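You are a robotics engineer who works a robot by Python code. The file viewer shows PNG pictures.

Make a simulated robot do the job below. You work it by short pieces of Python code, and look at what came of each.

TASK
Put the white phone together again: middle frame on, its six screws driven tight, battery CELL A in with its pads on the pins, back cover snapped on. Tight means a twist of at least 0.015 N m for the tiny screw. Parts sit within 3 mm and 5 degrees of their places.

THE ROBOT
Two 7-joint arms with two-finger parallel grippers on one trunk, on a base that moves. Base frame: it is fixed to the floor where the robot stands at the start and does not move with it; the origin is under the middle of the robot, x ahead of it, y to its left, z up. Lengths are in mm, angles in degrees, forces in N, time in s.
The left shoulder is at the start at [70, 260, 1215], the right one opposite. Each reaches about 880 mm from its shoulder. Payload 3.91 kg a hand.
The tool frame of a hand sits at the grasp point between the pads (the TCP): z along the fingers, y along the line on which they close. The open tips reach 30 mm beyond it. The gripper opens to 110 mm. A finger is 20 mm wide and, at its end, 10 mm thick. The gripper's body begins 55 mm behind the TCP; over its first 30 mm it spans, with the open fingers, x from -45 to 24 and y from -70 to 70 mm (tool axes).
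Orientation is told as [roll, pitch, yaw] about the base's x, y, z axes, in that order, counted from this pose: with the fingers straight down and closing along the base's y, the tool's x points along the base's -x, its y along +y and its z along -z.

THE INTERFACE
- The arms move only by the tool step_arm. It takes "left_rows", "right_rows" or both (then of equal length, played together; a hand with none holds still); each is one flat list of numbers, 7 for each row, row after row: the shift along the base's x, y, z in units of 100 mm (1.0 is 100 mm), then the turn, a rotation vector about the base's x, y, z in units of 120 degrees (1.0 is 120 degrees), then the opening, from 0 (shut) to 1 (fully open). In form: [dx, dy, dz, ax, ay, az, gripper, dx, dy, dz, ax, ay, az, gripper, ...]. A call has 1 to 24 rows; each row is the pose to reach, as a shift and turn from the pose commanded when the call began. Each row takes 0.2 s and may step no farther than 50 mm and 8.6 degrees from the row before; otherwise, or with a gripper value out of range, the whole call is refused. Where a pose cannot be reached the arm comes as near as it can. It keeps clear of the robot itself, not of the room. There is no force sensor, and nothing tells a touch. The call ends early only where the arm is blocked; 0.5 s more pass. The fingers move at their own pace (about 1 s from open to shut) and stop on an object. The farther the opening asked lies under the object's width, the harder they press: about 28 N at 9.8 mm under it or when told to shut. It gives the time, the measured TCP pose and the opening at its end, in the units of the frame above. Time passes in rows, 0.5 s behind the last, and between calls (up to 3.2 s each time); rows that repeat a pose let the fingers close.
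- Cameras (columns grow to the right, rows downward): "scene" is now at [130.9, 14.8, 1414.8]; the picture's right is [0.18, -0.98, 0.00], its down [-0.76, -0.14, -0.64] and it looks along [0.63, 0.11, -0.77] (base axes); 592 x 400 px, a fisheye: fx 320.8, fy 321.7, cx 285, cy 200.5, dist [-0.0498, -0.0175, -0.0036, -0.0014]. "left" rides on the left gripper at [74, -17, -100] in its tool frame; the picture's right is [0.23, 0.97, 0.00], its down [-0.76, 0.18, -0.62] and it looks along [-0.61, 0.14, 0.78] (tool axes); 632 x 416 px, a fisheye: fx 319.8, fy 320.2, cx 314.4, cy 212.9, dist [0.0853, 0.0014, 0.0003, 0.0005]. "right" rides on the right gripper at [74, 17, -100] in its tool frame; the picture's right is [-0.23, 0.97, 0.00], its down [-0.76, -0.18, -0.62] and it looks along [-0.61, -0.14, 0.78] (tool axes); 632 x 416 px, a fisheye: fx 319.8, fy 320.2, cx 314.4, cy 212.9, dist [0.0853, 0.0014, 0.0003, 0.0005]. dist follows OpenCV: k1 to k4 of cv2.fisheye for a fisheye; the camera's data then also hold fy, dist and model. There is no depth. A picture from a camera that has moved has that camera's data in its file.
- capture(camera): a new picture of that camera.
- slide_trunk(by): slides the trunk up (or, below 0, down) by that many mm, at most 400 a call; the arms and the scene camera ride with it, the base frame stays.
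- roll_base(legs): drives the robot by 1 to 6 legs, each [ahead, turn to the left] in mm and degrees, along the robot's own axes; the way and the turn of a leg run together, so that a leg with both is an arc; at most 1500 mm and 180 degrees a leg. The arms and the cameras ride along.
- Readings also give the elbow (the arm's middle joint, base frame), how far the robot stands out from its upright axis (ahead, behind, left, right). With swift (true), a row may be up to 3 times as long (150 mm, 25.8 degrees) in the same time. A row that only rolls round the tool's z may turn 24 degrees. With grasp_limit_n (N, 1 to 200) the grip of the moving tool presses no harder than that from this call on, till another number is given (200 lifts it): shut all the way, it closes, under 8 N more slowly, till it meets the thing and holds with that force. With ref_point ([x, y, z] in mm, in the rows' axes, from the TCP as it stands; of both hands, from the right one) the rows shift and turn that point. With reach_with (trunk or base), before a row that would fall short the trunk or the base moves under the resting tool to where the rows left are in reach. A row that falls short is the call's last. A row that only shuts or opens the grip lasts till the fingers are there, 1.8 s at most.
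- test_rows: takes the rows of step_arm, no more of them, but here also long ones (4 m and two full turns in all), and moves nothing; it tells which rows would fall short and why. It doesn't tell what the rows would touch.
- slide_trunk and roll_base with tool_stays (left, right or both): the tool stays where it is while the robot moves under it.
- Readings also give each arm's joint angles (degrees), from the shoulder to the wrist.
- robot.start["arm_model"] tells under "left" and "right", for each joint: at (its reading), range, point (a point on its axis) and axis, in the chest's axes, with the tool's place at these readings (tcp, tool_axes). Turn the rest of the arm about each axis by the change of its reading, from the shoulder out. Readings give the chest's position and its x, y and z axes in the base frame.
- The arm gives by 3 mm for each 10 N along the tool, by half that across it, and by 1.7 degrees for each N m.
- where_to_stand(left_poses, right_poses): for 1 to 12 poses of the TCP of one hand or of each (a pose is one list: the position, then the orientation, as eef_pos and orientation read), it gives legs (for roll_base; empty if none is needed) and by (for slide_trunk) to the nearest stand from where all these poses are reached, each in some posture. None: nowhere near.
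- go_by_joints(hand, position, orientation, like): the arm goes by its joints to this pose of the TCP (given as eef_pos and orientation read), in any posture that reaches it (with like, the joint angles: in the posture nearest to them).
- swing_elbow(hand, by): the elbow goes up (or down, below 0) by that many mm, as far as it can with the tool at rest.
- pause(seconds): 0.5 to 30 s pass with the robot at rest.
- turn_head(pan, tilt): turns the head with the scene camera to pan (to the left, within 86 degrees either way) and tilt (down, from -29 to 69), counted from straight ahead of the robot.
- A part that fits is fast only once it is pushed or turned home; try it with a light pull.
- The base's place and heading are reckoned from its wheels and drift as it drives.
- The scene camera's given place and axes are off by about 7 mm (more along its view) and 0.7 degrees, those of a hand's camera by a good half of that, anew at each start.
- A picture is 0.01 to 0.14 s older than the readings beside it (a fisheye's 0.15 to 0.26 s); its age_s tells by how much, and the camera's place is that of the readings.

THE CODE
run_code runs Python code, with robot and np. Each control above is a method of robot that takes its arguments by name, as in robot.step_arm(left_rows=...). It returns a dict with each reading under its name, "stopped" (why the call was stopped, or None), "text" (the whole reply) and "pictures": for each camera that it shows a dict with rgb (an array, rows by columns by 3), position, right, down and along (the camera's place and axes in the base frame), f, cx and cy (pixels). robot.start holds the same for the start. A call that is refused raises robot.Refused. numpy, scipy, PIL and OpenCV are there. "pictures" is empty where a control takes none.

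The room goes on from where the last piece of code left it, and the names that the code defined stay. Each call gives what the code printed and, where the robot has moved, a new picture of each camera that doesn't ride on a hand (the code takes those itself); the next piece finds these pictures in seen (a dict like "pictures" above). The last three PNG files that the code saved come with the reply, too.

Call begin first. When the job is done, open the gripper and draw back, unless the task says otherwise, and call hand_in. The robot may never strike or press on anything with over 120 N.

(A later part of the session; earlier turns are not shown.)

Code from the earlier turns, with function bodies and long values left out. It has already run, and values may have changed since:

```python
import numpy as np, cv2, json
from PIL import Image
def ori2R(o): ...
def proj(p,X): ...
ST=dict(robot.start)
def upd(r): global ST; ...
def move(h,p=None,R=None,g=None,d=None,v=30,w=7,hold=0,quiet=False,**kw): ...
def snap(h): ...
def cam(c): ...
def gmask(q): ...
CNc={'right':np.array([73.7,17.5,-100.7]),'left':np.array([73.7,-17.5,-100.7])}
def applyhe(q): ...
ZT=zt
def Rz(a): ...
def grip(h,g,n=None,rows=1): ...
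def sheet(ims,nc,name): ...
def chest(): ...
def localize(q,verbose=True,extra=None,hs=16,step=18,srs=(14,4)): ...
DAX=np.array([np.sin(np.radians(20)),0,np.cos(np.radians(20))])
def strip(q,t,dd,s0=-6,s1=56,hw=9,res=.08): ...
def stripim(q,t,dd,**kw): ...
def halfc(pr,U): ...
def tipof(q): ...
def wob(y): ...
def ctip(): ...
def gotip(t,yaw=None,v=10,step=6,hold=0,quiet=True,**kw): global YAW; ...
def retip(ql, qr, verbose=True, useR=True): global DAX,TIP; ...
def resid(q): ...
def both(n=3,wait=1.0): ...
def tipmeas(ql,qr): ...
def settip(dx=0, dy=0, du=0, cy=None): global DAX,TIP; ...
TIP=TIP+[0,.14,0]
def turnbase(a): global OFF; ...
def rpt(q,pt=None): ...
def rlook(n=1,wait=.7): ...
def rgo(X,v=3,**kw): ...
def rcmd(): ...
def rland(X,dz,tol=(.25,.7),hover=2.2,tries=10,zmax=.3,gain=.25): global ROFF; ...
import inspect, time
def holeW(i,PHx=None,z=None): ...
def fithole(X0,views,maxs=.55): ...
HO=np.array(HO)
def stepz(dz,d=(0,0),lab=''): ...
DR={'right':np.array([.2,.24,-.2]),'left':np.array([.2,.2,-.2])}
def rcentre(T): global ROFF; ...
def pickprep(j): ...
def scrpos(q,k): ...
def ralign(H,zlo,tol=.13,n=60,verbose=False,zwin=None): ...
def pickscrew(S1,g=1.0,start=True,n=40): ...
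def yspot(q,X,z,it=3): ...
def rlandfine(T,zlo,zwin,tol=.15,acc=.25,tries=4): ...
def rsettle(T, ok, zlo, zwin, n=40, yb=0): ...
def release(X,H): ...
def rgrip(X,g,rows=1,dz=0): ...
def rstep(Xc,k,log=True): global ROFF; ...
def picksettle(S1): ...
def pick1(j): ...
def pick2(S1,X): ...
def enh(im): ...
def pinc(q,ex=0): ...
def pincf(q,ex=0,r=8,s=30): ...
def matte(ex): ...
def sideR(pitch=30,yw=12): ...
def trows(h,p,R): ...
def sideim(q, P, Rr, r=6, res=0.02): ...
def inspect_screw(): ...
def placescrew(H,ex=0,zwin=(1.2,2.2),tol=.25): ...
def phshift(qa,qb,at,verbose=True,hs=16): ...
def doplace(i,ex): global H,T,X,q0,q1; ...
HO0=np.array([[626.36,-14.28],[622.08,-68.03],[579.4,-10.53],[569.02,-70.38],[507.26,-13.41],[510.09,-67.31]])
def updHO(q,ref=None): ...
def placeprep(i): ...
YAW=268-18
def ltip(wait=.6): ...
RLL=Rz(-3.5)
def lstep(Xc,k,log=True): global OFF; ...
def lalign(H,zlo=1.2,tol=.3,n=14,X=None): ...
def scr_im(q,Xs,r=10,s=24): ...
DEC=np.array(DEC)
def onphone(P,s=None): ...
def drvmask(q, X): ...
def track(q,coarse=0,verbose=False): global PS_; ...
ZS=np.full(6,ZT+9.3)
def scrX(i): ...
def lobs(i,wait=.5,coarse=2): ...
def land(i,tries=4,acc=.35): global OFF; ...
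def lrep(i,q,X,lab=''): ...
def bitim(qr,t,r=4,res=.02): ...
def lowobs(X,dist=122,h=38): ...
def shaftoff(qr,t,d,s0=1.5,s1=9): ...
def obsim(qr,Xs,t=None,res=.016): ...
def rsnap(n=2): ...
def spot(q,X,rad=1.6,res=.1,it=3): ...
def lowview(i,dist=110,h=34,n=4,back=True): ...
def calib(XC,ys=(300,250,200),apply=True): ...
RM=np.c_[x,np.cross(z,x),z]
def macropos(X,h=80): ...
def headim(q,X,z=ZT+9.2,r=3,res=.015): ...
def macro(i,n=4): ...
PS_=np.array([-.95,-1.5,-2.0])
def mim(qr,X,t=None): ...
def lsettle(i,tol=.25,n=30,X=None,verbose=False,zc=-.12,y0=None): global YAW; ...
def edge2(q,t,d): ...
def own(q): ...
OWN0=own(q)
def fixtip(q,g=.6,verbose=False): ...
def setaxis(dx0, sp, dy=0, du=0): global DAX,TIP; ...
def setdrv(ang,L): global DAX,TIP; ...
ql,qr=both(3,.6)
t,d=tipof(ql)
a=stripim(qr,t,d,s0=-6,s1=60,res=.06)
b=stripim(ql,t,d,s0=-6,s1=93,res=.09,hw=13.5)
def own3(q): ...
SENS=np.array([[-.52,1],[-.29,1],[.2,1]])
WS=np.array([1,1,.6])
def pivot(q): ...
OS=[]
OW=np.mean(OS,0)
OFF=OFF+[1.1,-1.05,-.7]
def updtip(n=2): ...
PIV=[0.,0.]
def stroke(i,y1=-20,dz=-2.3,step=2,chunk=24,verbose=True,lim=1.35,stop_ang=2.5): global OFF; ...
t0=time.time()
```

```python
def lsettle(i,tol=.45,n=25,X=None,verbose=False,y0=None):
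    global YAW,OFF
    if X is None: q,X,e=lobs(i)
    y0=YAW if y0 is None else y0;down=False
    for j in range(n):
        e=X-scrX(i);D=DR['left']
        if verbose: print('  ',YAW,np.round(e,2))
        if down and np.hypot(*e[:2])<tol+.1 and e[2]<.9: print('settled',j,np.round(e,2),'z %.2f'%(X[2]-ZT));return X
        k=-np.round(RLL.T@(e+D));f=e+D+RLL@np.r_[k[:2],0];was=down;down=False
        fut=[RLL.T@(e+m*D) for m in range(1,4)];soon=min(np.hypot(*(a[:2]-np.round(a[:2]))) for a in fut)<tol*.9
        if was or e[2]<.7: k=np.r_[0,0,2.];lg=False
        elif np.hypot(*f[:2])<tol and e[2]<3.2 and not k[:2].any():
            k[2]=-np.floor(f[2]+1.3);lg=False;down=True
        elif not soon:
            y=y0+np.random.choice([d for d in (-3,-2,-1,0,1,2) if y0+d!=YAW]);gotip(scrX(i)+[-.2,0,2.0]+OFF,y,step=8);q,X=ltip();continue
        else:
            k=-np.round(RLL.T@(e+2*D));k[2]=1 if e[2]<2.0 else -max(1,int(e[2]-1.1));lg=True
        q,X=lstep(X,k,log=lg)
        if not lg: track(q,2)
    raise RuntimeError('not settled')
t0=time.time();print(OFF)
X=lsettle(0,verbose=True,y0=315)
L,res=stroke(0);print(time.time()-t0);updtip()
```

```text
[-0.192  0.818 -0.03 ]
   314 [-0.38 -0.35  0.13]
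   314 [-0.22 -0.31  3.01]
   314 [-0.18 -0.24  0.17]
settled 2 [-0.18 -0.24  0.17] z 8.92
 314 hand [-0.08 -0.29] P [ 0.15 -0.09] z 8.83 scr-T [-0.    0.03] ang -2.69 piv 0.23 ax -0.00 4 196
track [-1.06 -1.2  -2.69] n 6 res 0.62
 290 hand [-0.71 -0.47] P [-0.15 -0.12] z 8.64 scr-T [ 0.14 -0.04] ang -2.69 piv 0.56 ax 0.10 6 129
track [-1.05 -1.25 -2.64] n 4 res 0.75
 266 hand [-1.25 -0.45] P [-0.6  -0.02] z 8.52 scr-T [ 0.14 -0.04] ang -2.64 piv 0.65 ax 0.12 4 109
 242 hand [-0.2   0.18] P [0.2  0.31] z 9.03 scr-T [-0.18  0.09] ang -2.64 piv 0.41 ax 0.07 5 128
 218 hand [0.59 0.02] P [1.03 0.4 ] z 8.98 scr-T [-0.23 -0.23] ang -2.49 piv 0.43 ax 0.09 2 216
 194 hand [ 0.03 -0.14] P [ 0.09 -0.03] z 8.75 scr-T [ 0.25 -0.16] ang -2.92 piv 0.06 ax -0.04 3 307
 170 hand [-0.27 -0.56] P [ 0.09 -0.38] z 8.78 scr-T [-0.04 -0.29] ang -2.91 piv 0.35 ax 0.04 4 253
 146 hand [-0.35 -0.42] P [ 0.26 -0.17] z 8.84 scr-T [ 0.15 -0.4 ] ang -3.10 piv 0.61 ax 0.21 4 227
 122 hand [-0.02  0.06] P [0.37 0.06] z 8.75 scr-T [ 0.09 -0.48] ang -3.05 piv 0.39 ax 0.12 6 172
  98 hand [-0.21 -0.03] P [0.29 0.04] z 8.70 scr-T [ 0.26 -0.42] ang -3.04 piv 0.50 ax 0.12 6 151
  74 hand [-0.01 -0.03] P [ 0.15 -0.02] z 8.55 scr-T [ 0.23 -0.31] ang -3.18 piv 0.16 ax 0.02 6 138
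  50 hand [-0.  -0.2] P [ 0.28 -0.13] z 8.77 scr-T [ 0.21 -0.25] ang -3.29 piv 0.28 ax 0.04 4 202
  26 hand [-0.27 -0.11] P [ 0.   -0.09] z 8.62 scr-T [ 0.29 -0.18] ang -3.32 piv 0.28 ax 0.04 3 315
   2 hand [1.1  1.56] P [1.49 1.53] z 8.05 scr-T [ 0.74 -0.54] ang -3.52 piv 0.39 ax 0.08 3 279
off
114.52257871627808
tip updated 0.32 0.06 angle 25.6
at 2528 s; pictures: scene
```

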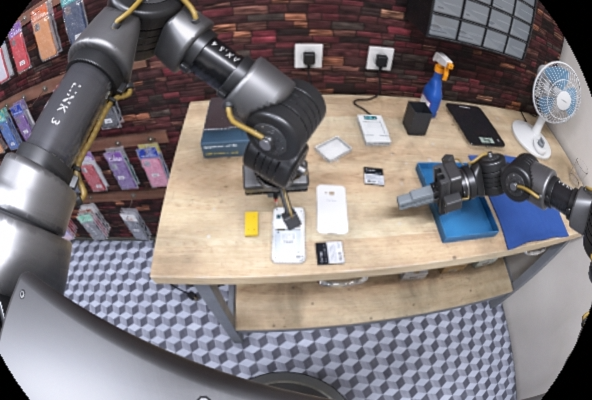

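```python
def prep(i,y=315):
    global OFF
    gotip(scrX(i)+[0,0,6]+OFF,y,v=15,step=4);q,X,e=lobs(i,coarse=3);updtip(1);X=tipof(q)[0];e=X-scrX(i);OFF=OFF+.6*([0,0,6]-e)
    gotip(scrX(i)+[-.2,0,2.3]+OFF);return lsettle(i,y0=y)
def stroke(i,y1=20,dz=-2.3,step=2,chunk=24,verbose=True,lim=1.45,stop_ang=2.0):
    global OFF
    T=scrX(i);log=[];first=True;res='done';angs=[PS_[2]];y00=YAW
    while YAW>y1+1:
        y=YAW if first else max(y1,YAW-chunk);first=False
        gotip(T+[0,0,dz]+OFF,y,step=step);q,X=ltip(.5)
        tr=tracksc(q,i,chunk);e=X-scrX(i);dx,a,o=pivot(q);Ry_=ori2R([0,0,y]);et=Ry_.T@e;P=et[:2]+[dx,-1.7*o[0]]
        log.append((YAW,*P,X[2]+a-ZT,PS_[2],dx,a))
        if verbose: print('%4d'%YAW,'hand',np.round(et[:2],2),'P',np.round(P,2),'z %.2f'%(X[2]+a-ZT),'ang %.2f'%PS_[2],'piv %.2f'%dx,q.get('tn'),q.get('ninl'))
        OFF[:2]-=.15*(X-T)[:2]
        if PS_[2]<max(angs[-3:])-stop_ang: res='phone turns';break
        angs.append(PS_[2])
        if np.hypot(*P)>lim: res='off';break
    gotip(ctip()+[0,0,7],v=10);L=np.array(log);print('screw',i,res,'turned',y00-YAW,'z med %.2f'%np.median(L[:,3]),'ang %.2f -> %.2f'%(angs[0],PS_[2]),'piv %.2f'%dx);return L,res
def tracksc(q,i,amax):
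    # coarse search for a clockwise turn of the phone about screw i, then the usual tracker
    global PS_
    g=q['rgb'].astype(np.float32).mean(2);dk=cv2.GaussianBlur(g,(0,0),3)-cv2.GaussianBlur(g,(0,0),1);gm=cv2.erode(gmask(q),np.ones((9,9),np.uint8),borderValue=0);dk=dk*(gm>0)
    c=HO[i,:2].copy();gx=np.arange(-1.5,1.51,.5);A,B=np.meshgrid(gx,gx);best=(-1,None);base=0
    M=np.vstack([DEC,np.c_[np.delete(HO0,i,0),np.full(5,ZT+8.5)]])
    for a in np.r_[0,-np.arange(1,amax+1,.5)]:
        s=PS_+[0,0,a];s[:2]+=c-onphone(HO0[i],s)[0];P=onphone(M,s);Pg=P[None]+np.c_[A.ravel(),B.ravel(),0*A.ravel()][:,None]
        uv=proj(q,Pg.reshape(-1,3)).astype(np.float32);v=np.clip(cv2.remap(dk,uv[:,0].reshape(-1,len(M)),uv[:,1].reshape(-1,len(M)),cv2.INTER_LINEAR),0,12).sum(1);j=v.argmax()
        if a==0: base=v[j]
        if v[j]>best[0]: best=(v[j],s+[A.ravel()[j],B.ravel()[j],0])
    if best[0]>1.25*base+3: PS_=best[1];HO[:,:2]=onphone(HO0)
    return track(q,2)
t0=time.time();ZS[0]=ZT+8.6
for k in range(2):
    prep(0);L,res=stroke(0,chunk=14);ZS[0]=ZT+np.median(L[-8:,3])
    if res!='done': break
print(time.time()-t0)
```

```text
tip updated 0.29 0.02 angle 25.9
settled 18 [-0.39 -0.32  0.03] z 8.63
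 312 hand [ 0.07 -0.51] P [ 0.09 -0.63] z 8.62 ang -3.48 piv 0.03 4 184
 298 hand [-0.55 -0.25] P [-0.59 -0.4 ] z 8.33 ang -3.46 piv -0.05 4 148
track [-0.87 -0.88 -3.56] n 6 res 0.86
 284 hand [-0.66 -0.51] P [-0.63 -0.69] z 8.14 ang -3.56 piv 0.03 6 122
 270 hand [-0.02 -0.82] P [ 0.01 -0.99] z 8.30 ang -3.75 piv 0.02 4 99
track [-1.11 -1.35 -3.67] n 4 res 0.52
 256 hand [ 0.29 -0.41] P [ 0.32 -0.61] z 8.75 ang -3.67 piv 0.03 4 123
 242 hand [ 0.41 -0.21] P [ 0.52 -0.5 ] z 8.80 ang -3.34 piv 0.11 3 137
 228 hand [ 0.36 -0.56] P [ 0.44 -0.92] z 8.69 ang -3.95 piv 0.08 2 169
 214 hand [ 0.49 -0.  ] P [0.66 0.04] z 8.71 ang -3.26 piv 0.17 2 243
 200 hand [ 0.2  -0.22] P [ 0.31 -0.46] z 8.67 ang -4.38 piv 0.11 2 295
 186 hand [ 0.16 -0.16] P [ 0.27 -0.37] z 8.58 ang -3.84 piv 0.10 3 280
 172 hand [ 0.07 -0.19] P [ 0.25 -0.38] z 8.54 ang -3.85 piv 0.17 3 246
 158 hand [-0.01 -0.35] P [ 0.37 -0.52] z 8.50 ang -3.87 piv 0.38 3 238
 144 hand [-0.1 -0.3] P [ 0.49 -0.19] z 8.57 ang -3.76 piv 0.59 4 217
 130 hand [-0.13 -0.31] P [ 0.31 -0.35] z 8.41 ang -3.76 piv 0.44 6 180
 116 hand [ 0.13 -0.55] P [ 0.52 -0.57] z 8.62 ang -3.82 piv 0.39 6 146
 102 hand [-0.28 -0.48] P [ 0.34 -0.38] z 8.49 ang -3.90 piv 0.62 6 140
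  88 hand [-0.28 -0.57] P [ 0.38 -0.35] z 8.44 ang -3.90 piv 0.66 6 135
  74 hand [-0.48 -0.5 ] P [ 0.2  -0.34] z 8.41 ang -3.92 piv 0.68 6 133
  60 hand [-0.31 -0.4 ] P [ 0.24 -0.38] z 8.45 ang -3.99 piv 0.56 5 167
  46 hand [-0.19 -0.35] P [ 0.35 -0.32] z 8.53 ang -4.04 piv 0.53 3 203
  32 hand [-0.32  0.04] P [0.25 0.04] z 8.47 ang -4.10 piv 0.57 3 270
  20 hand [-0.1   0.12] P [0.54 0.09] z 8.42 ang -3.94 piv 0.64 3 271
screw 0 done turned 292 z med 8.51 ang -3.45 -> -3.94 piv 0.64
tip updated 0.9 -0.0 angle 26.8
settled 7 [ 0.02 -0.51 -0.05] z 8.42
 313 hand [-0.49 -0.35] P [-0.52 -0.58] z 8.34 ang -3.88 piv -0.03 4 186
 299 hand [-1.18 -0.56] P [-0.78 -0.58] z 8.18 ang -3.84 piv 0.40 4 134
track [-1.09 -0.84 -3.9 ] n 6 res 0.78
 285 hand [-1.16 -0.55] P [-0.79 -0.71] z 8.07 ang -3.90 piv 0.37 6 120
 271 hand [-0.97 -0.75] P [-0.63 -0.87] z 8.17 ang -3.94 piv 0.34 4 92
track [-0.54 -0.65 -3.89] n 3 res 0.6
 257 hand [-1.34 -0.71] P [-1.02 -1.01] z 8.11 ang -3.89 piv 0.32 3 108
 243 hand [-0.18 -0.18] P [ 0.01 -0.64] z 8.57 ang -4.12 piv 0.19 4 133
 229 hand [ 0.02 -0.16] P [ 0.08 -0.74] z 8.51 ang -4.39 piv 0.07 2 162
 215 hand [-0.28 -0.28] P [-0.19 -0.43] z 8.48 ang -4.76 piv 0.09 2 222
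 201 hand [-0.04 -0.09] P [-0.3 -0.4] z 8.31 ang -4.35 piv -0.26 2 276
 187 hand [-0.14 -0.05] P [-0.32 -0.32] z 8.31 ang -4.02 piv -0.18 3 270
 173 hand [-0.15 -0.18] P [-0.38 -0.4 ] z 8.20 ang -4.08 piv -0.23 4 218
 159 hand [-0.29 -0.22] P [-0.34 -0.41] z 8.29 ang -4.15 piv -0.05 3 219
 145 hand [-0.26 -0.31] P [-0.2  -0.29] z 8.24 ang -4.18 piv 0.06 4 207
 131 hand [-0.32 -0.17] P [-0.27 -0.29] z 8.12 ang -3.97 piv 0.05 4 185
track [-1.1  -0.77 -4.04] n 5 res 0.67
 117 hand [-0.1  -0.26] P [-0.16 -0.38] z 8.33 ang -4.04 piv -0.06 5 142
 103 hand [-0.42 -0.3 ] P [-0.28 -0.29] z 8.23 ang -4.03 piv 0.13 6 136
  89 hand [-0.41 -0.32] P [-0.17 -0.27] z 8.17 ang -4.01 piv 0.24 6 126
  75 hand [-0.35 -0.32] P [-0.29 -0.33] z 8.08 ang -4.06 piv 0.06 6 125
  61 hand [-0.17 -0.39] P [-0.25 -0.35] z 8.20 ang -4.13 piv -0.08 5 153
  47 hand [-0.04  0.06] P [-0.26  0.09] z 8.25 ang -4.15 piv -0.22 4 194
  33 hand [-0.09  0.29] P [-0.24  0.23] z 8.20 ang -4.23 piv -0.14 3 252
  20 hand [-0.11  0.27] P [-0.29  0.12] z 8.12 ang -4.12 piv -0.18 3 261
screw 0 done turned 293 z med 8.22 ang -3.89 -> -4.12 piv -0.18
428.2019600868225
at 2692 s; pictures: scene
```

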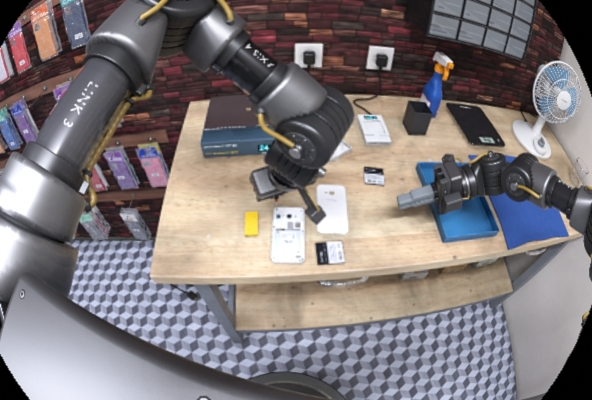

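```python
src=inspect.getsource(stroke).replace("gotip(T+[0,0,dz]+OFF,y,step=step)","bx=np.clip((np.degrees(np.arcsin(DAX[0]))-24.5)*.15,-.3,.35)*ori2R([0,0,y])[:,0];gotip(T+bx+[0,0,dz]+OFF,y,step=step)").replace("(X-T)[:2]","(X-T-bx)[:2]")
STROKE_SRC=src;exec(src)
t0=time.time()
for k in range(2):
    prep(0);L,res=stroke(0,chunk=12,dz=-2.8);ZS[0]=ZT+np.median(L[-8:,3])
    if res!='done': break
print(time.time()-t0)
```

```text
settled 1 [ 0.37 -0.34  0.  ] z 8.20
 315 hand [-0.3   0.05] P [-0.65 -0.1 ] z 7.83 ang -4.10 piv -0.35 4 181
 303 hand [ 0.3  -0.47] P [-0.89 -0.36] z 7.68 ang -4.06 piv -1.19 4 163
track [-1.24 -0.4  -4.07] n 5 res 0.7
 291 hand [ 0.81 -0.54] P [-0.85 -0.51] z 7.51 ang -4.07 piv -1.66 5 132
track [-1.13 -0.48 -4.18] n 5 res 0.77
 279 hand [ 0.82 -0.74] P [-0.67 -0.74] z 7.50 ang -4.18 piv -1.49 5 103
 267 hand [ 0.92 -0.98] P [-0.44 -0.71] z 7.78 ang -4.09 piv -1.36 3 93
 255 hand [ 1.44 -0.77] P [ 0.11 -0.4 ] z 8.08 ang -4.37 piv -1.33 2 110
 243 hand [ 0.74 -0.33] P [-0.31 -0.02] z 8.18 ang -4.04 piv -1.05 3 142
 231 hand [ 0.95 -0.28] P [-0.13 -0.17] z 8.12 ang -3.74 piv -1.08 2 161
 219 hand [ 0.84 -0.62] P [-0.43 -0.24] z 8.01 ang -4.78 piv -1.26 2 211
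 207 hand [ 1.01 -0.6 ] P [-0.26 -0.14] z 7.95 ang -4.52 piv -1.27 3 268
 195 hand [ 1.01 -0.54] P [-0.41 -0.09] z 7.92 ang -4.17 piv -1.42 3 278
 183 hand [ 0.68 -0.64] P [-0.78 -0.19] z 7.87 ang -4.69 piv -1.46 3 251
 171 hand [ 0.45 -0.65] P [-0.76 -0.14] z 7.91 ang -4.56 piv -1.21 4 218
 159 hand [ 0.35 -0.55] P [-0.71 -0.02] z 7.92 ang -4.51 piv -1.06 3 221
track [-1.65 -0.56 -4.42] n 4 res 0.55
 147 hand [ 0.41 -0.6 ] P [-0.49 -0.02] z 7.94 ang -4.42 piv -0.90 4 198
 135 hand [ 0.38 -0.66] P [-0.27 -0.13] z 7.92 ang -4.53 piv -0.64 4 181
 123 hand [ 0.52 -0.75] P [-0.13 -0.2 ] z 7.96 ang -4.44 piv -0.66 6 160
 111 hand [ 0.65 -0.83] P [-0.3  -0.37] z 7.96 ang -4.32 piv -0.95 5 131
  99 hand [ 0.55 -0.82] P [-0.29 -0.3 ] z 7.95 ang -4.38 piv -0.84 6 132
  87 hand [ 0.05 -0.69] P [-0.57 -0.05] z 7.78 ang -4.47 piv -0.62 6 122
  75 hand [-0.09 -0.81] P [-0.56 -0.14] z 7.80 ang -4.46 piv -0.46 6 123
  63 hand [-0.24 -0.91] P [-0.57 -0.14] z 7.90 ang -4.43 piv -0.33 5 151
  51 hand [-0.09 -0.82] P [-0.62 -0.15] z 7.91 ang -4.44 piv -0.53 4 188
  39 hand [-0.03 -0.74] P [-0.5  -0.12] z 7.96 ang -4.52 piv -0.47 3 239
  27 hand [ 0.43 -0.54] P [-0.75 -0.27] z 7.73 ang -4.50 piv -1.18 3 282
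  20 hand [ 0.41 -0.12] P [-0.73 -0.1 ] z 7.70 ang -4.49 piv -1.14 3 262
screw 0 done turned 295 z med 7.92 ang -4.11 -> -4.49 piv -1.14
tip updated -0.77 0.04 angle 26.0
settled 18 [-0.04 -0.19 -0.08] z 7.77
 315 hand [-0.25 -0.18] P [-0.19 -0.08] z 7.70 ang -4.37 piv 0.06 4 186
 303 hand [-0.86 -0.22] P [-0.49 -0.08] z 7.41 ang -4.35 piv 0.37 4 173
track [-1.91  0.1  -4.47] n 5 res 0.54
 291 hand [-1.05 -0.02] P [-0.46  0.14] z 7.42 ang -4.47 piv 0.59 5 124
track [-1.56  0.11 -4.46] n 5 res 0.57
 279 hand [-0.09 -0.77] P [-0.14 -0.76] z 7.25 ang -4.46 piv -0.06 5 105
 267 hand [ 0.2  -0.86] P [ 0.01 -0.65] z 7.43 ang -4.51 piv -0.18 4 99
 255 hand [ 1.36 -0.06] P [1.25 0.15] z 7.83 ang -4.53 piv -0.11 3 113
 243 hand [0.75 0.26] P [1.06 0.58] z 7.88 ang -4.30 piv 0.30 3 136
 231 hand [0.75 0.16] P [0.76 0.39] z 7.76 ang -4.45 piv 0.01 2 170
 219 hand [0.68 0.24] P [1.37 0.59] z 7.83 ang -4.82 piv 0.69 2 213
screw 0 off turned 96 z med 7.70 ang -4.37 -> -4.82 piv 0.69
331.40411925315857
at 2821 s; pictures: scene
```

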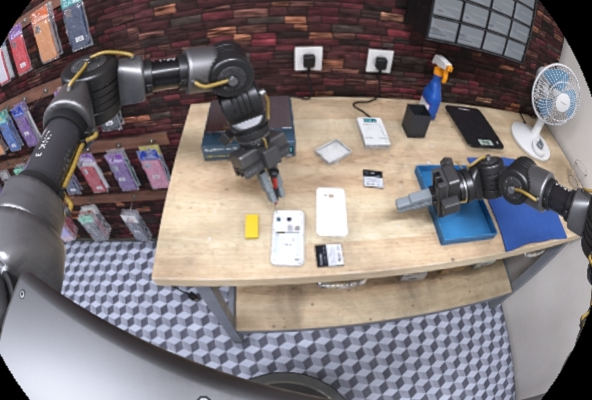

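```python
t0=time.time();ZS[0]=ZT+7.8
prep(0,y=YAW);L,res=stroke(0,chunk=12,dz=-2.8)
print(time.time()-t0,chest()[0])
```

```text
tip updated 0.72 0.13 angle 26.8
settled 7 [ 0.28 -0.02  0.14] z 7.94
 219 hand [0.14 0.21] P [0.18 0.41] z 7.86 ang -4.71 piv 0.04 2 211
 207 hand [-0.08  0.71] P [0.01 0.91] z 7.85 ang -4.53 piv 0.09 2 265
 195 hand [-0.17  0.86] P [-0.17  0.68] z 7.73 ang -4.61 piv 0.01 3 274
 183 hand [-0.06  0.69] P [-0.17  0.52] z 7.76 ang -4.69 piv -0.10 3 245
 171 hand [-0.32  0.69] P [-0.41  0.51] z 7.64 ang -4.77 piv -0.09 4 231
 159 hand [-0.27  0.56] P [-0.2   0.51] z 7.66 ang -4.75 piv 0.08 3 211
 147 hand [-0.17  0.96] P [-0.2   0.75] z 7.60 ang -4.73 piv -0.03 4 197
track [-1.81  0.21 -5.01] n 5 res 0.74
 135 hand [0.02 0.63] P [0.16 0.55] z 7.56 ang -5.01 piv 0.13 5 186
 123 hand [0.59 0.36] P [0.67 0.28] z 7.68 ang -4.80 piv 0.08 4 161
 111 hand [ 0.65 -0.13] P [ 0.51 -0.22] z 7.72 ang -5.03 piv -0.14 6 127
  99 hand [ 0.58 -0.18] P [ 0.49 -0.21] z 7.72 ang -5.00 piv -0.09 6 128
  87 hand [ 0.18 -0.27] P [ 0.18 -0.17] z 7.61 ang -5.12 piv -0.00 6 114
  75 hand [ 0.32 -0.28] P [ 0.21 -0.28] z 7.52 ang -5.17 piv -0.10 6 124
  63 hand [0.21 0.1 ] P [0.07 0.06] z 7.59 ang -5.26 piv -0.15 5 146
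  51 hand [0.49 0.15] P [0.26 0.13] z 7.75 ang -5.32 piv -0.23 4 182
  39 hand [0.42 0.42] P [0.32 0.41] z 7.75 ang -5.44 piv -0.10 3 239
  27 hand [0.67 0.31] P [0.51 0.27] z 7.69 ang -5.49 piv -0.15 3 264
  20 hand [0.37 0.87] P [0.2  0.82] z 7.65 ang -5.39 piv -0.16 3 273
screw 0 done turned 199 z med 7.68 ang -4.75 -> -5.39 piv -0.16
143.2954511642456 [  81.335    1.267 1259.275]
at 2867 s; pictures: scene
```

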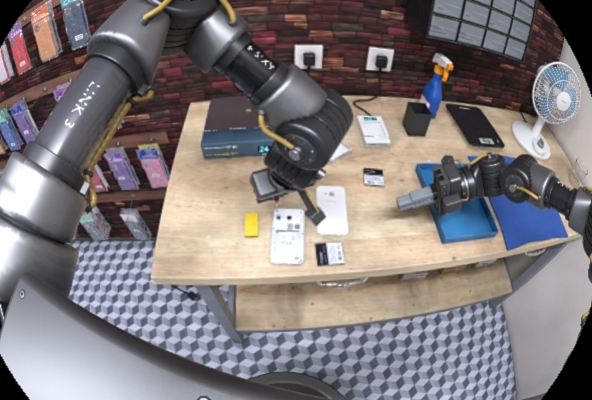

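```python
def macroset(i):
    pm=np.r_[HO[i,0]+13,HO[i,1]-45,ZT+80]-RM@CNc['right'];move('right',pm+[0,-60,10],RM,v=40,quiet=True);move('right',pm,RM,v=25,quiet=True)
def rpark(): move('right',d=[-10,-60,5],quiet=True);move('right',[560,-285,ZT+110],RM,v=45,quiet=True)
gotip(scrX(0)+[0,0,9]+OFF,193,step=4)
macroset(0);XM=scrX(0);qa=rlook(3)
prep(0,y=193);qb=rsnap(2)
L,res=stroke(0,y1=158,chunk=12,dz=-2.8);qc=rlook(3)
sheet([headim(q,XM,z=ZT+7.8) for q in (qa,qb,qc)],3,'a.png')
```

```text
settled 2 [-0.24  0.02 -0.06] z 7.74
 193 hand [-0.43 -0.11] P [-0.52 -0.35] z 7.67 ang -5.92 piv -0.09 2 266
 181 hand [-0.34  0.56] P [-0.58  0.3 ] z 7.70 ang -5.64 piv -0.23 2 214
 169 hand [-0.64  0.12] P [-0.5  0. ] z 7.72 ang -5.42 piv 0.14 2 214
 158 hand [-0.74  0.29] P [-0.59  0.24] z 7.64 ang -5.46 piv 0.15 2 194
screw 0 done turned 35 z med 7.68 ang -5.47 -> -5.46 piv 0.15
at 2894 s; pictures: scene, a.png
```

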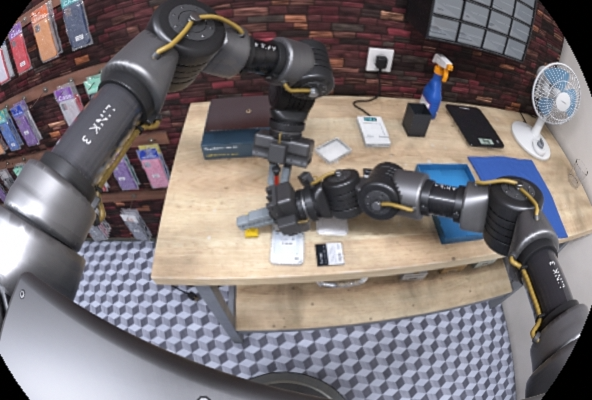

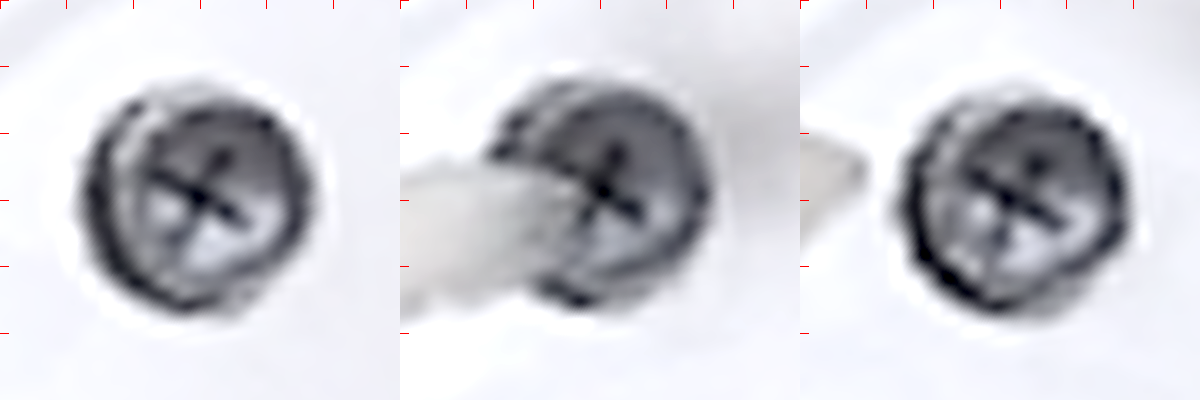

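```python
def mim(qr,X,t=None,z=ZT+7.8,r=3,res=.016):
    im=headim(qr,X,z=z,r=r,res=res)
    if t is not None:
        c=qr['position'];p=c+(t-c)*(z-c[2])/(t[2]-c[2]);cv2.circle(im,(int((r-(p[1]-X[1]))/res),int((r-(p[0]-X[0]))/res)),3,(0,255,0),-1)
    return im
ims=[]
for off in ([-4,-3,0],[0,0,0],[-4,-3,0],[0,0,0]):
    T=scrX(0)+off;gotip(T+[0,0,3]+OFF,185,step=4);q,X=ltip();OFF=OFF+.4*(T+[0,0,3]-X)
    gotip(T+[0,0,-2.0]+OFF);q,X,e=lobs(0);print(off,np.round(X-T,2),'z %.2f'%(X[2]-ZT),np.round(pivot(q)[:2],2));ims.append(mim(rsnap(2),T,X))
    gotip(T+[0,0,3]+OFF)
sheet(ims,4,'a.png')
```

```text
[-4, -3, 0] [-0.36  0.74  0.05] z 7.85 [0.31 0.04]
localize failed 4
[0, 0, 0] [-0.35  0.77 -0.09] z 7.71 [0.13 0.02]
loc right n 19 inl 18 med 0.06 tcp [567.42  32.08 941.75] ori [ -67.95   -0.07 -179.87] vs read [-0.48  0.12 -0.2 ]
[-4, -3, 0] [-0.   -0.29  0.05] z 7.85 [ 0.14 -0.01]
localize failed 3
[0, 0, 0] [-0.27 -0.39 -0.07] z 7.73 [0.19 0.03]
loc right n 13 inl 11 med 0.10 tcp [567.46  32.05 941.84] ori [ -67.94   -0.04 -179.84] vs read [-0.43  0.09 -0.1 ]
at 2907 s; pictures: scene, a.png
```

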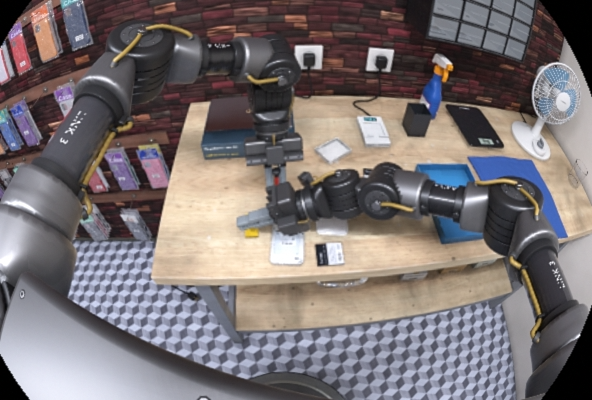

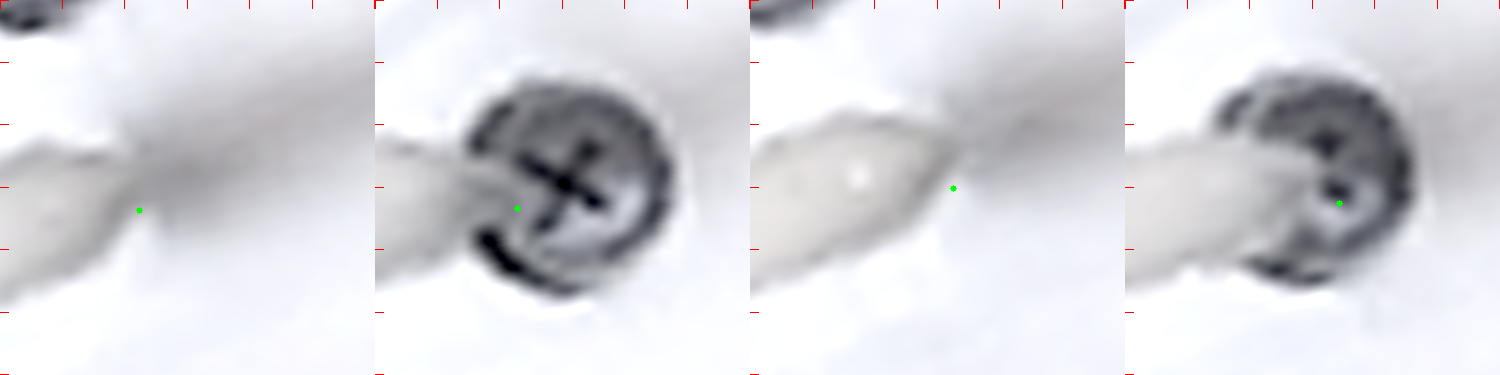

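```python
setaxis(.45,57,0,.1);OWq=applyhe(snap('left'));print(own3(OWq)-OW);OW[1:]=own3(OWq)[1:]
ims=[headim(qc,XM,z=ZT+7.8)]
def rfix():
    q=applyhe(snap('right'));q['rgb']=np.clip(np.mean([q['rgb']]+[cam('right')['rgb'] for i in range(2)],0)+.5,0,255).astype(np.uint8)
    for k in ('position','right','down','along'): q[k]=qc[k]
    return q
for dz in (-4.3,-6.3):
    prep(0,y=193);L,res=stroke(0,y1=158,chunk=12,dz=dz);upd(robot.pause(seconds=.5));ims.append(headim(rfix(),scrX(0),z=ZT+7.8))
sheet(ims,3,'a.png')
```

```text
[ 0.191  0.205  0.341 -0.04 ]
settled 10 [ 0.01  0.07 -0.13] z 7.67
 195 hand [-0.19 -0.02] P [-0.04 -0.25] z 7.60 ang -6.18 piv 0.15 2 259
track: lost
 183 hand [-0.85  0.13] P [-0.86 -0.14] z 7.53 ang -6.18 piv -0.01 None 237
 171 hand [-0.69  0.16] P [-0.6  -0.06] z 7.55 ang -5.94 piv 0.09 2 204
 159 hand [-0.41 -0.12] P [-0.45 -0.23] z 7.53 ang -6.07 piv -0.04 2 204
screw 0 done turned 36 z med 7.54 ang -5.91 -> -6.07 piv -0.04
settled 1 [ 0.14 -0.14 -0.14] z 7.66
 193 hand [-0.17  0.43] P [-0.17  0.05] z 7.44 ang -6.55 piv -0.00 2 260
 181 hand [0.11 0.36] P [-0.04 -0.1 ] z 7.50 ang -6.23 piv -0.15 2 216
 169 hand [0.17 0.22] P [-0.06 -0.19] z 7.38 ang -5.92 piv -0.23 2 198
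 158 hand [-0.26 -0.07] P [-0.23 -0.33] z 7.47 ang -6.32 piv 0.03 2 200
screw 0 done turned 35 z med 7.45 ang -6.42 -> -6.32 piv 0.03
at 2943 s; pictures: scene, a.png
```

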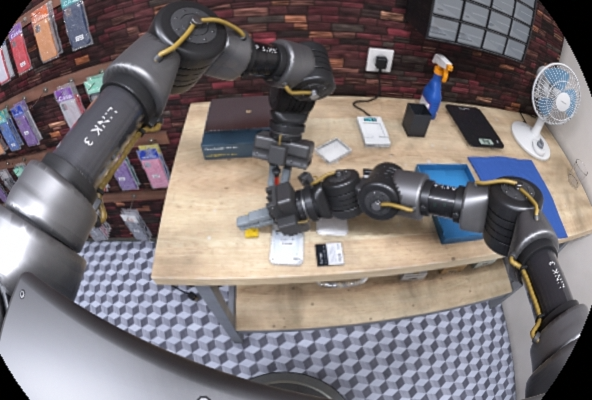

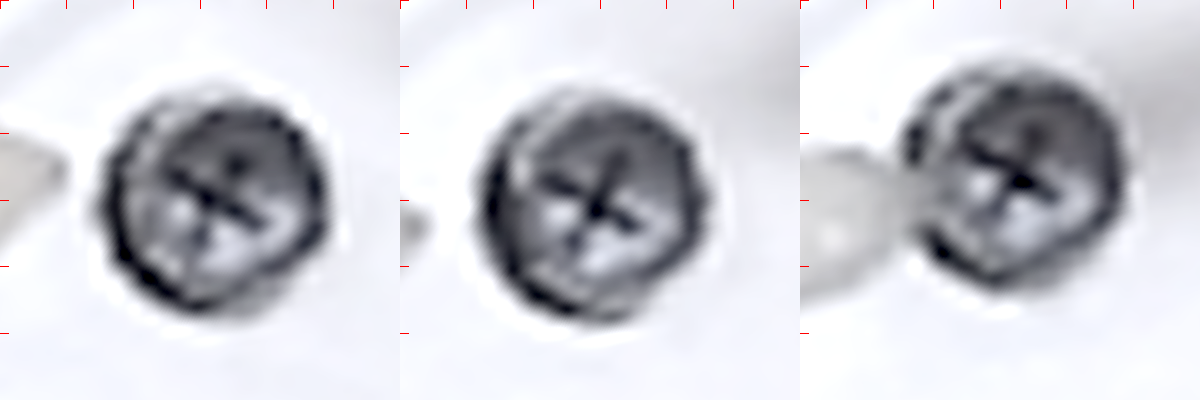

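```python
gotip(scrX(0)+[0,0,8]+OFF);qd=rlook(4);rpark()
prep(0,y=200);L,res=stroke(0,y1=70,chunk=10,dz=-6.3)
gotip(scrX(0)+[0,0,9]+OFF,185,step=4);macroset(0);qe=rlook(4)
sheet([headim(q,scrX(0),z=ZT+7.8,res=.01) for q in (qd,qe)],2,'a.png');rpark()
```

```text
settled 7 [-0.16 -0.19 -0.18] z 7.62
 201 hand [-0.69 -0.01] P [-0.47 -0.14] z 7.54 ang -6.45 piv 0.22 2 268
 191 hand [-0.6   0.38] P [-0.63  0.06] z 7.49 ang -6.30 piv -0.03 3 271
 181 hand [-0.52  0.14] P [-0.58 -0.16] z 7.45 ang -6.57 piv -0.06 3 238
 171 hand [-0.36  0.42] P [-0.47  0.04] z 7.45 ang -6.35 piv -0.11 4 213
track [-2.33  0.89 -6.58] n 4 res 0.59
 161 hand [-0.44  0.58] P [-0.49  0.25] z 7.47 ang -6.58 piv -0.05 4 212
 151 hand [-0.44  0.87] P [-0.64  0.42] z 7.36 ang -6.62 piv -0.20 4 205
 141 hand [-0.21  0.49] P [-0.39  0.45] z 7.36 ang -6.87 piv -0.19 4 188
 131 hand [-0.19  0.47] P [-0.47  0.27] z 7.32 ang -7.05 piv -0.27 5 171
 121 hand [ 0.51 -0.04] P [-0.11 -0.17] z 7.57 ang -7.06 piv -0.62 5 135
 111 hand [ 0.62 -0.17] P [-0.35 -0.28] z 7.49 ang -7.07 piv -0.97 5 118
 101 hand [ 0.12 -0.14] P [-0.71 -0.23] z 7.45 ang -7.24 piv -0.83 6 115
  91 hand [0.14 0.41] P [-0.67  0.14] z 7.27 ang -7.39 piv -0.81 6 113
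  81 hand [0.3  0.37] P [-0.64  0.28] z 7.25 ang -7.61 piv -0.95 6 108
  71 hand [0.36 0.41] P [-0.77  0.27] z 7.21 ang -7.68 piv -1.13 6 113
screw 0 done turned 130 z med 7.45 ang -5.75 -> -7.68 piv -1.13
at 3000 s; pictures: scene, a.png
```

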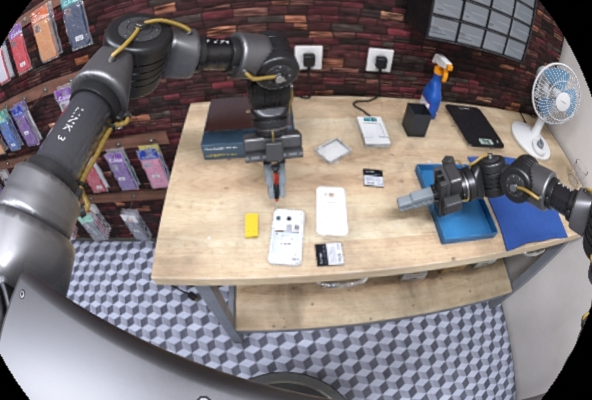

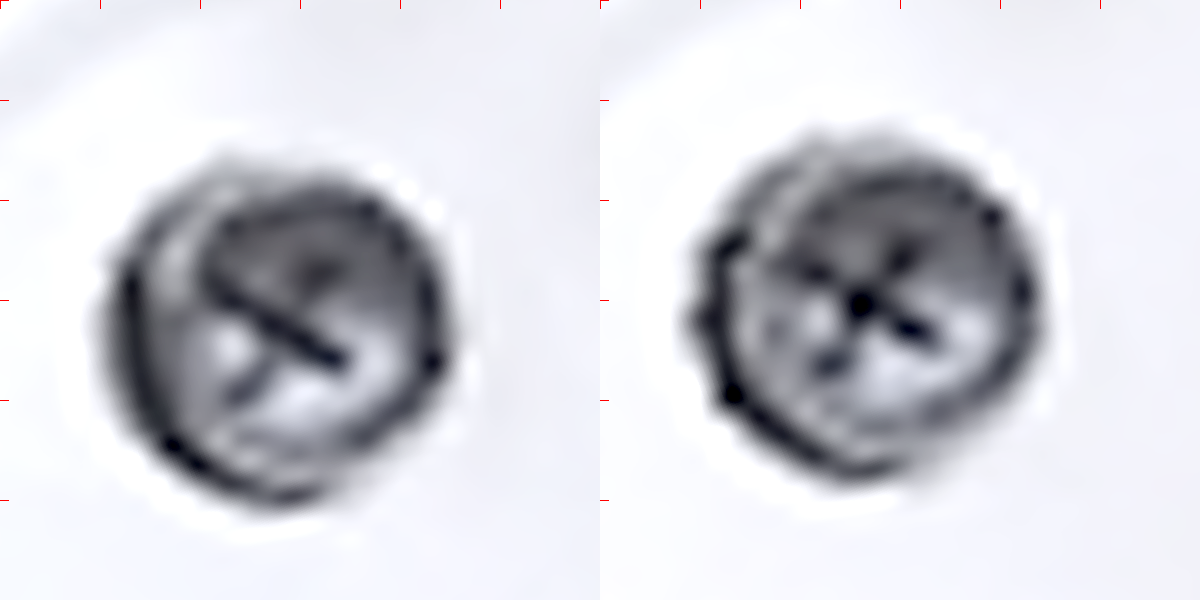

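```python
def angmeas(n=3):
    a=[]
    for k in range(n):
        q,X=ltip(.5) if k==0 else (applyhe(snap('left')),None)
        if k: localize(q,False)
        a.append(track(q,2))
    return np.mean([x for x in a if x is not None],0)
gotip(scrX(0)+[0,0,6]+OFF,140,step=4);q,X,e=lobs(0);updtip(2);s0=angmeas();print(s0)
gotip(scrX(0)+[0,0,6]+OFF,200,step=4)
T=scrX(0)+[0,-4,0];gotip(T+[0,0,2]+OFF);gotip(T+[0,0,-2]+OFF);gotip(T+[0,0,-6.3]+OFF)
for y in range(190,69,-10):
    gotip(T+[0,0,-6.3]+OFF,y,step=2);q,X,e=lobs(0);print(y,np.round(X-T,2),'ang %.2f'%PS_[2],'piv %.2f'%pivot(q)[0])
gotip(T+[0,0,6]+OFF);gotip(scrX(0)+[0,0,6]+OFF,140,step=4);s1=angmeas();print(s1,s1-s0)
```

```text
tip updated -1.15 0.16 angle 26.1
[-2.411  2.15  -7.509]
190 [ 0.1  -0.66 -0.46] ang -7.75 piv -0.07
180 [-0.34 -0.66 -0.43] ang -7.78 piv -0.03
170 [-0.59 -0.54 -0.46] ang -7.86 piv 0.02
160 [-0.6  -0.19 -0.51] ang -7.81 piv -0.02
track [-2.46  2.2  -7.75] n 4 res 0.57
150 [-0.64 -0.02 -0.5 ] ang -7.75 piv -0.04
140 [-0.59  0.12 -0.54] ang -8.00 piv -0.05
track [-2.33  2.65 -8.22] n 5 res 0.96
130 [-0.23 -0.18 -0.64] ang -8.22 piv -0.29
120 [-0.22 -0.42 -0.5 ] ang -8.21 piv -0.29
track [-3.25  2.71 -8.36] n 6 res 0.84
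110 [-0.17 -0.47 -0.3 ] ang -8.36 piv -0.51
track [-2.39  2.54 -8.34] n 6 res 0.56
100 [-0.14 -0.52 -0.35] ang -8.34 piv -0.49
90 [ 0.72 -0.59 -0.68] ang -8.51 piv -0.86
80 [ 0.85 -0.4  -0.77] ang -8.67 piv -1.06
70 [ 0.67 -0.19 -0.78] ang -8.76 piv -1.12
[-2.278  2.978 -8.43 ] [ 0.133  0.828 -0.921]
at 3039 s; pictures: scene
```

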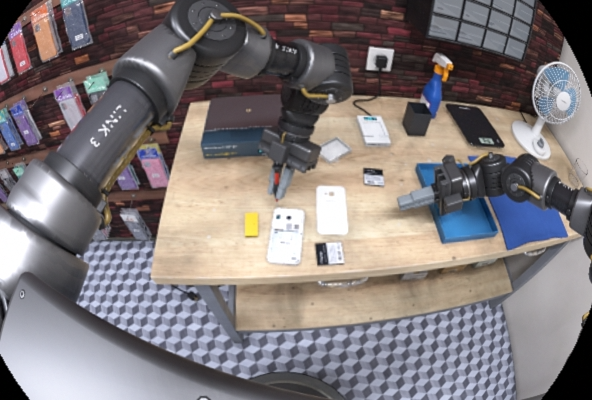

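```python
def crossang(q,X,z):
    # angle (deg, ccw from above, mod 90) and centre of the cross
    g=np.arange(-2,2.001,.04);A,B=np.meshgrid(g,g,indexing='ij');uv=proj(q,np.c_[X[0]+A.ravel(),X[1]+B.ravel(),np.full(A.size,z)]).astype(np.float32)
    im=cv2.remap(np.log(q['rgb'].astype(np.float32).mean(2)+10),uv[:,0].reshape(A.shape),uv[:,1].reshape(A.shape),cv2.INTER_CUBIC)
    h=np.arange(-.8,.801,.04);a,b=np.meshgrid(h,h,indexing='ij');r=np.hypot(a,b);best=(-9,)
    for th in np.arange(0,90,1.):
        u=a*np.cos(np.radians(th))+b*np.sin(np.radians(th));v=-a*np.sin(np.radians(th))+b*np.cos(np.radians(th))
        k=np.maximum(np.exp(-(u/.14)**2),np.exp(-(v/.14)**2));m=r<.78;k=(k-k[m].mean())*m
        s=-cv2.matchTemplate(im,k.astype(np.float32),cv2.TM_CCORR);j=np.unravel_index(s.argmax(),s.shape)
        if s[j]>best[0]: best=(s[j],th,g[j[0]+20],g[j[1]+20])
    return np.round(best[1:],2)
gotip(scrX(0)+[0,0,8]+OFF,160,step=4);q,X,e=lobs(0);updtip(2);macroset(0);qa=rlook(4);print('before',crossang(qa,scrX(0),ZT+7.8),PS_[2],crossang(qd,XM,ZT+7.8),crossang(qe,scrX(0),ZT+7.8))
prep(0,y=160);qb=rsnap(2);ims=[mim(qa,scrX(0)),mim(qb,scrX(0),tipof(q)[0]*0+ltip(.5)[1])];T=scrX(0)
for y in (YAW,172,184,195):
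    gotip(T+[0,0,-5.3]+OFF,y,step=2);q,X,e=lobs(0);dx,a,o=pivot(q);print(y,np.round(ori2R([0,0,y]).T@e+[dx,-1.7*o[0],0],2),round(dx,2))
ims.append(mim(rsnap(2),scrX(0),X))
gotip(ctip()+[0,0,13]);qf=rlook(4);print('after',crossang(qf,scrX(0),ZT+7.8));ims.append(mim(qf,scrX(0)));sheet(ims,4,'a.png')
```

```text
tip updated -0.88 0.17 angle 25.2
before [57.    0.16  0.  ] -8.449957070962151 [59.   0.2 -0.8] [58.   -0.32  0.12]
settled 8 [ 0.05  0.16 -0.4 ] z 7.40
loc right n 26 inl 19 med 0.13 tcp [568.6   28.98 942.33] ori [ -67.96    0.07 -179.95] vs read [ 0.06  0.23 -0.51]
162 [-0.21  0.1   0.5 ] -0.17
172 [-0.19  0.12  0.51] -0.4
184 [-0.28  0.06  0.51] -0.48
195 [-0.16  0.27  0.52] -0.31
after [ 2.   -0.04 -0.24]
at 3065 s; pictures: scene, a.png
```

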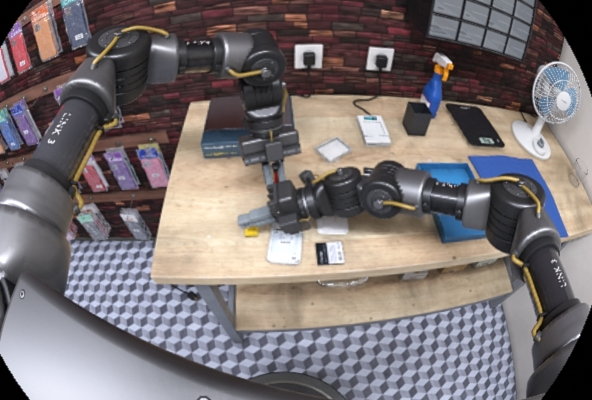

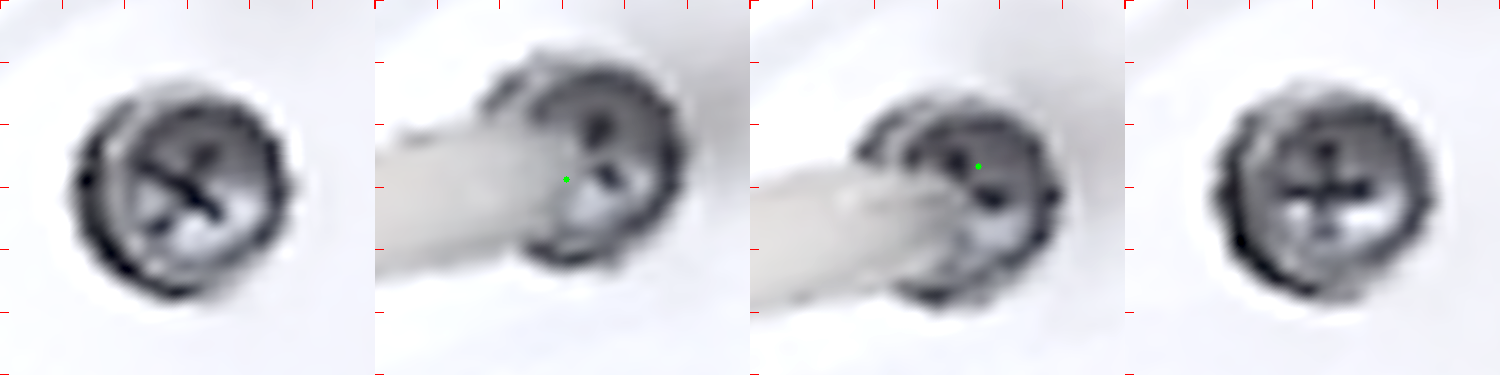

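```python
def trial(i,dz,y0=195,y1=160):
    prep(i,y=y0);T=scrX(i);ya=YAW;Ps=[]
    for y in (YAW,(ya+y1)//2,y1):
        gotip(T+[0,0,dz]+OFF,y,step=2);q,X,e=lobs(i);dx,a,o=pivot(q);Ps.append((ori2R([0,0,y]).T@e)[:2]+[dx,-1.7*o[0]])
    gotip(T+[0,0,9]+OFF);qf=rlook(4);c=crossang(qf,scrX(i),ZS[i]);print('dz',dz,'twist',ya-y1,'P',np.round(Ps,2).tolist(),'cross',c,'rel',c[0]-PS_[2]);return qf
ZS[0]=ZT+7.7;TR=[]
for dz in (-.6,-1.4,-2.8,-6.3): TR.append(trial(0,dz))
sheet([headim(q,scrX(0),z=ZT+7.8) for q in TR],4,'a.png')
```

```text
tip updated -0.31 0.02 angle 24.9
settled 7 [-0.06  0.41 -0.23] z 7.47
dz -0.6 twist 33 P [[-0.16, -0.47], [-0.22, 0.83], [-0.5, -0.48]] cross [3.   0.24 0.12] rel 11.249515517136581
settled 2 [-0.28  0.12 -0.22] z 7.48
dz -1.4 twist 35 P [[-0.37, -0.24], [-0.24, 0.19], [-0.42, 0.01]] cross [77.    0.16  0.08] rel 85.62706815175946
settled 14 [ 0.24  0.2  -0.23] z 7.47
dz -2.8 twist 33 P [[0.17, -0.22], [0.08, -0.09], [0.44, -0.32]] cross [49.   -1.2   0.92] rel 57.829676641390954
tip updated 0.17 0.02 angle 25.0
settled 7 [ 0.07 -0.08 -0.24] z 7.46
dz -6.3 twist 35 P [[-0.2, -0.11], [-0.56, 0.36], [-0.26, 0.26]] cross [57.    0.   -0.08] rel 66.24162456635568
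at 3144 s; pictures: scene, a.png
```

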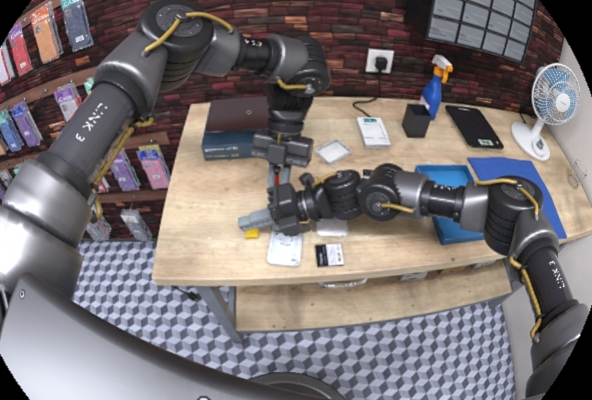

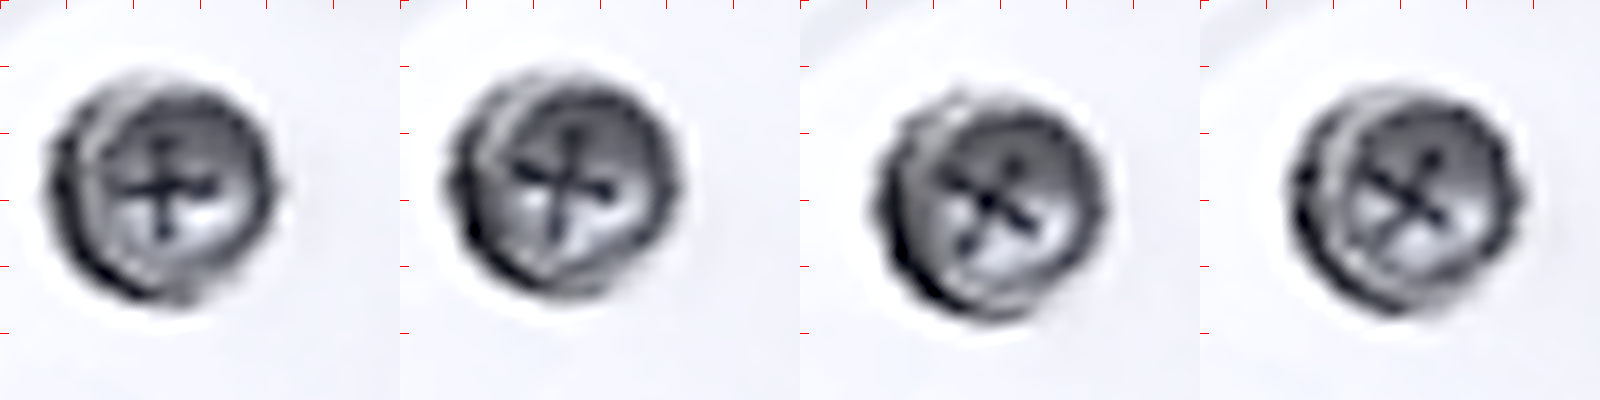

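```python
gotip(ctip()+[0,0,10],185,step=4);rpark()
gotip(scrX(1)+[0,0,10]+OFF,v=15);q,X,e=lobs(1);OFF=OFF+.6*([0,0,10]-e);ZS[1:]=ZT+9.0
macroset(1);qa=rlook(4);print(crossang(qa,scrX(1),ZT+9.2),PS_[2])
def trial2(i,dz,off,y0=195,y1=160):
    global HO0
    keep=HO0[i].copy();HO0[i]=keep+Rz(-PS_[2])[:2,:2]@np.array(off);HO[:,:2]=onphone(HO0)
    try:
        prep(i,y=y0);T=scrX(i);ya=YAW;Ps=[];ims=[]
        for y in (YAW,(ya+y1)//2,y1):
            gotip(T+[0,0,dz]+OFF,y,step=2);q,X,e=lobs(i);dx,a,o=pivot(q);Ps.append(e[:2]+np.array(off)+(ori2R([0,0,y])@[dx,-1.7*o[0],0])[:2]);ims.append(mim(rsnap(1),T-np.r_[off,0],X,z=ZT+9.2))
    finally: HO0[i]=keep;HO[:,:2]=onphone(HO0)
    gotip(T+[0,0,9]+OFF);qf=rlook(4);c=crossang(qf,scrX(i),ZT+9.2);print('dz',dz,'twist',ya-y1,'P',np.round(Ps,2).tolist(),'cross',c,'z',X[2]-ZT);return ims+[mim(qf,scrX(i),z=ZT+9.2)]
ims=[mim(qa,scrX(1),z=ZT+9.2)]+trial2(1,-4.3,[1.0,0])
sheet(ims,5,'a.png')
```

```text
[59.    0.04 -0.04] -9.176818591685862
settled 4 [0.13 0.44 0.  ] z 9.00
localize failed 5
localize failed 0
localize failed 0
dz -4.3 twist 36 P [[1.01, 0.56], [1.06, 0.33], [1.34, 0.03]] cross [24.   -0.08 -0.32] z 8.840469571424478
at 3170 s; pictures: scene, a.png
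```

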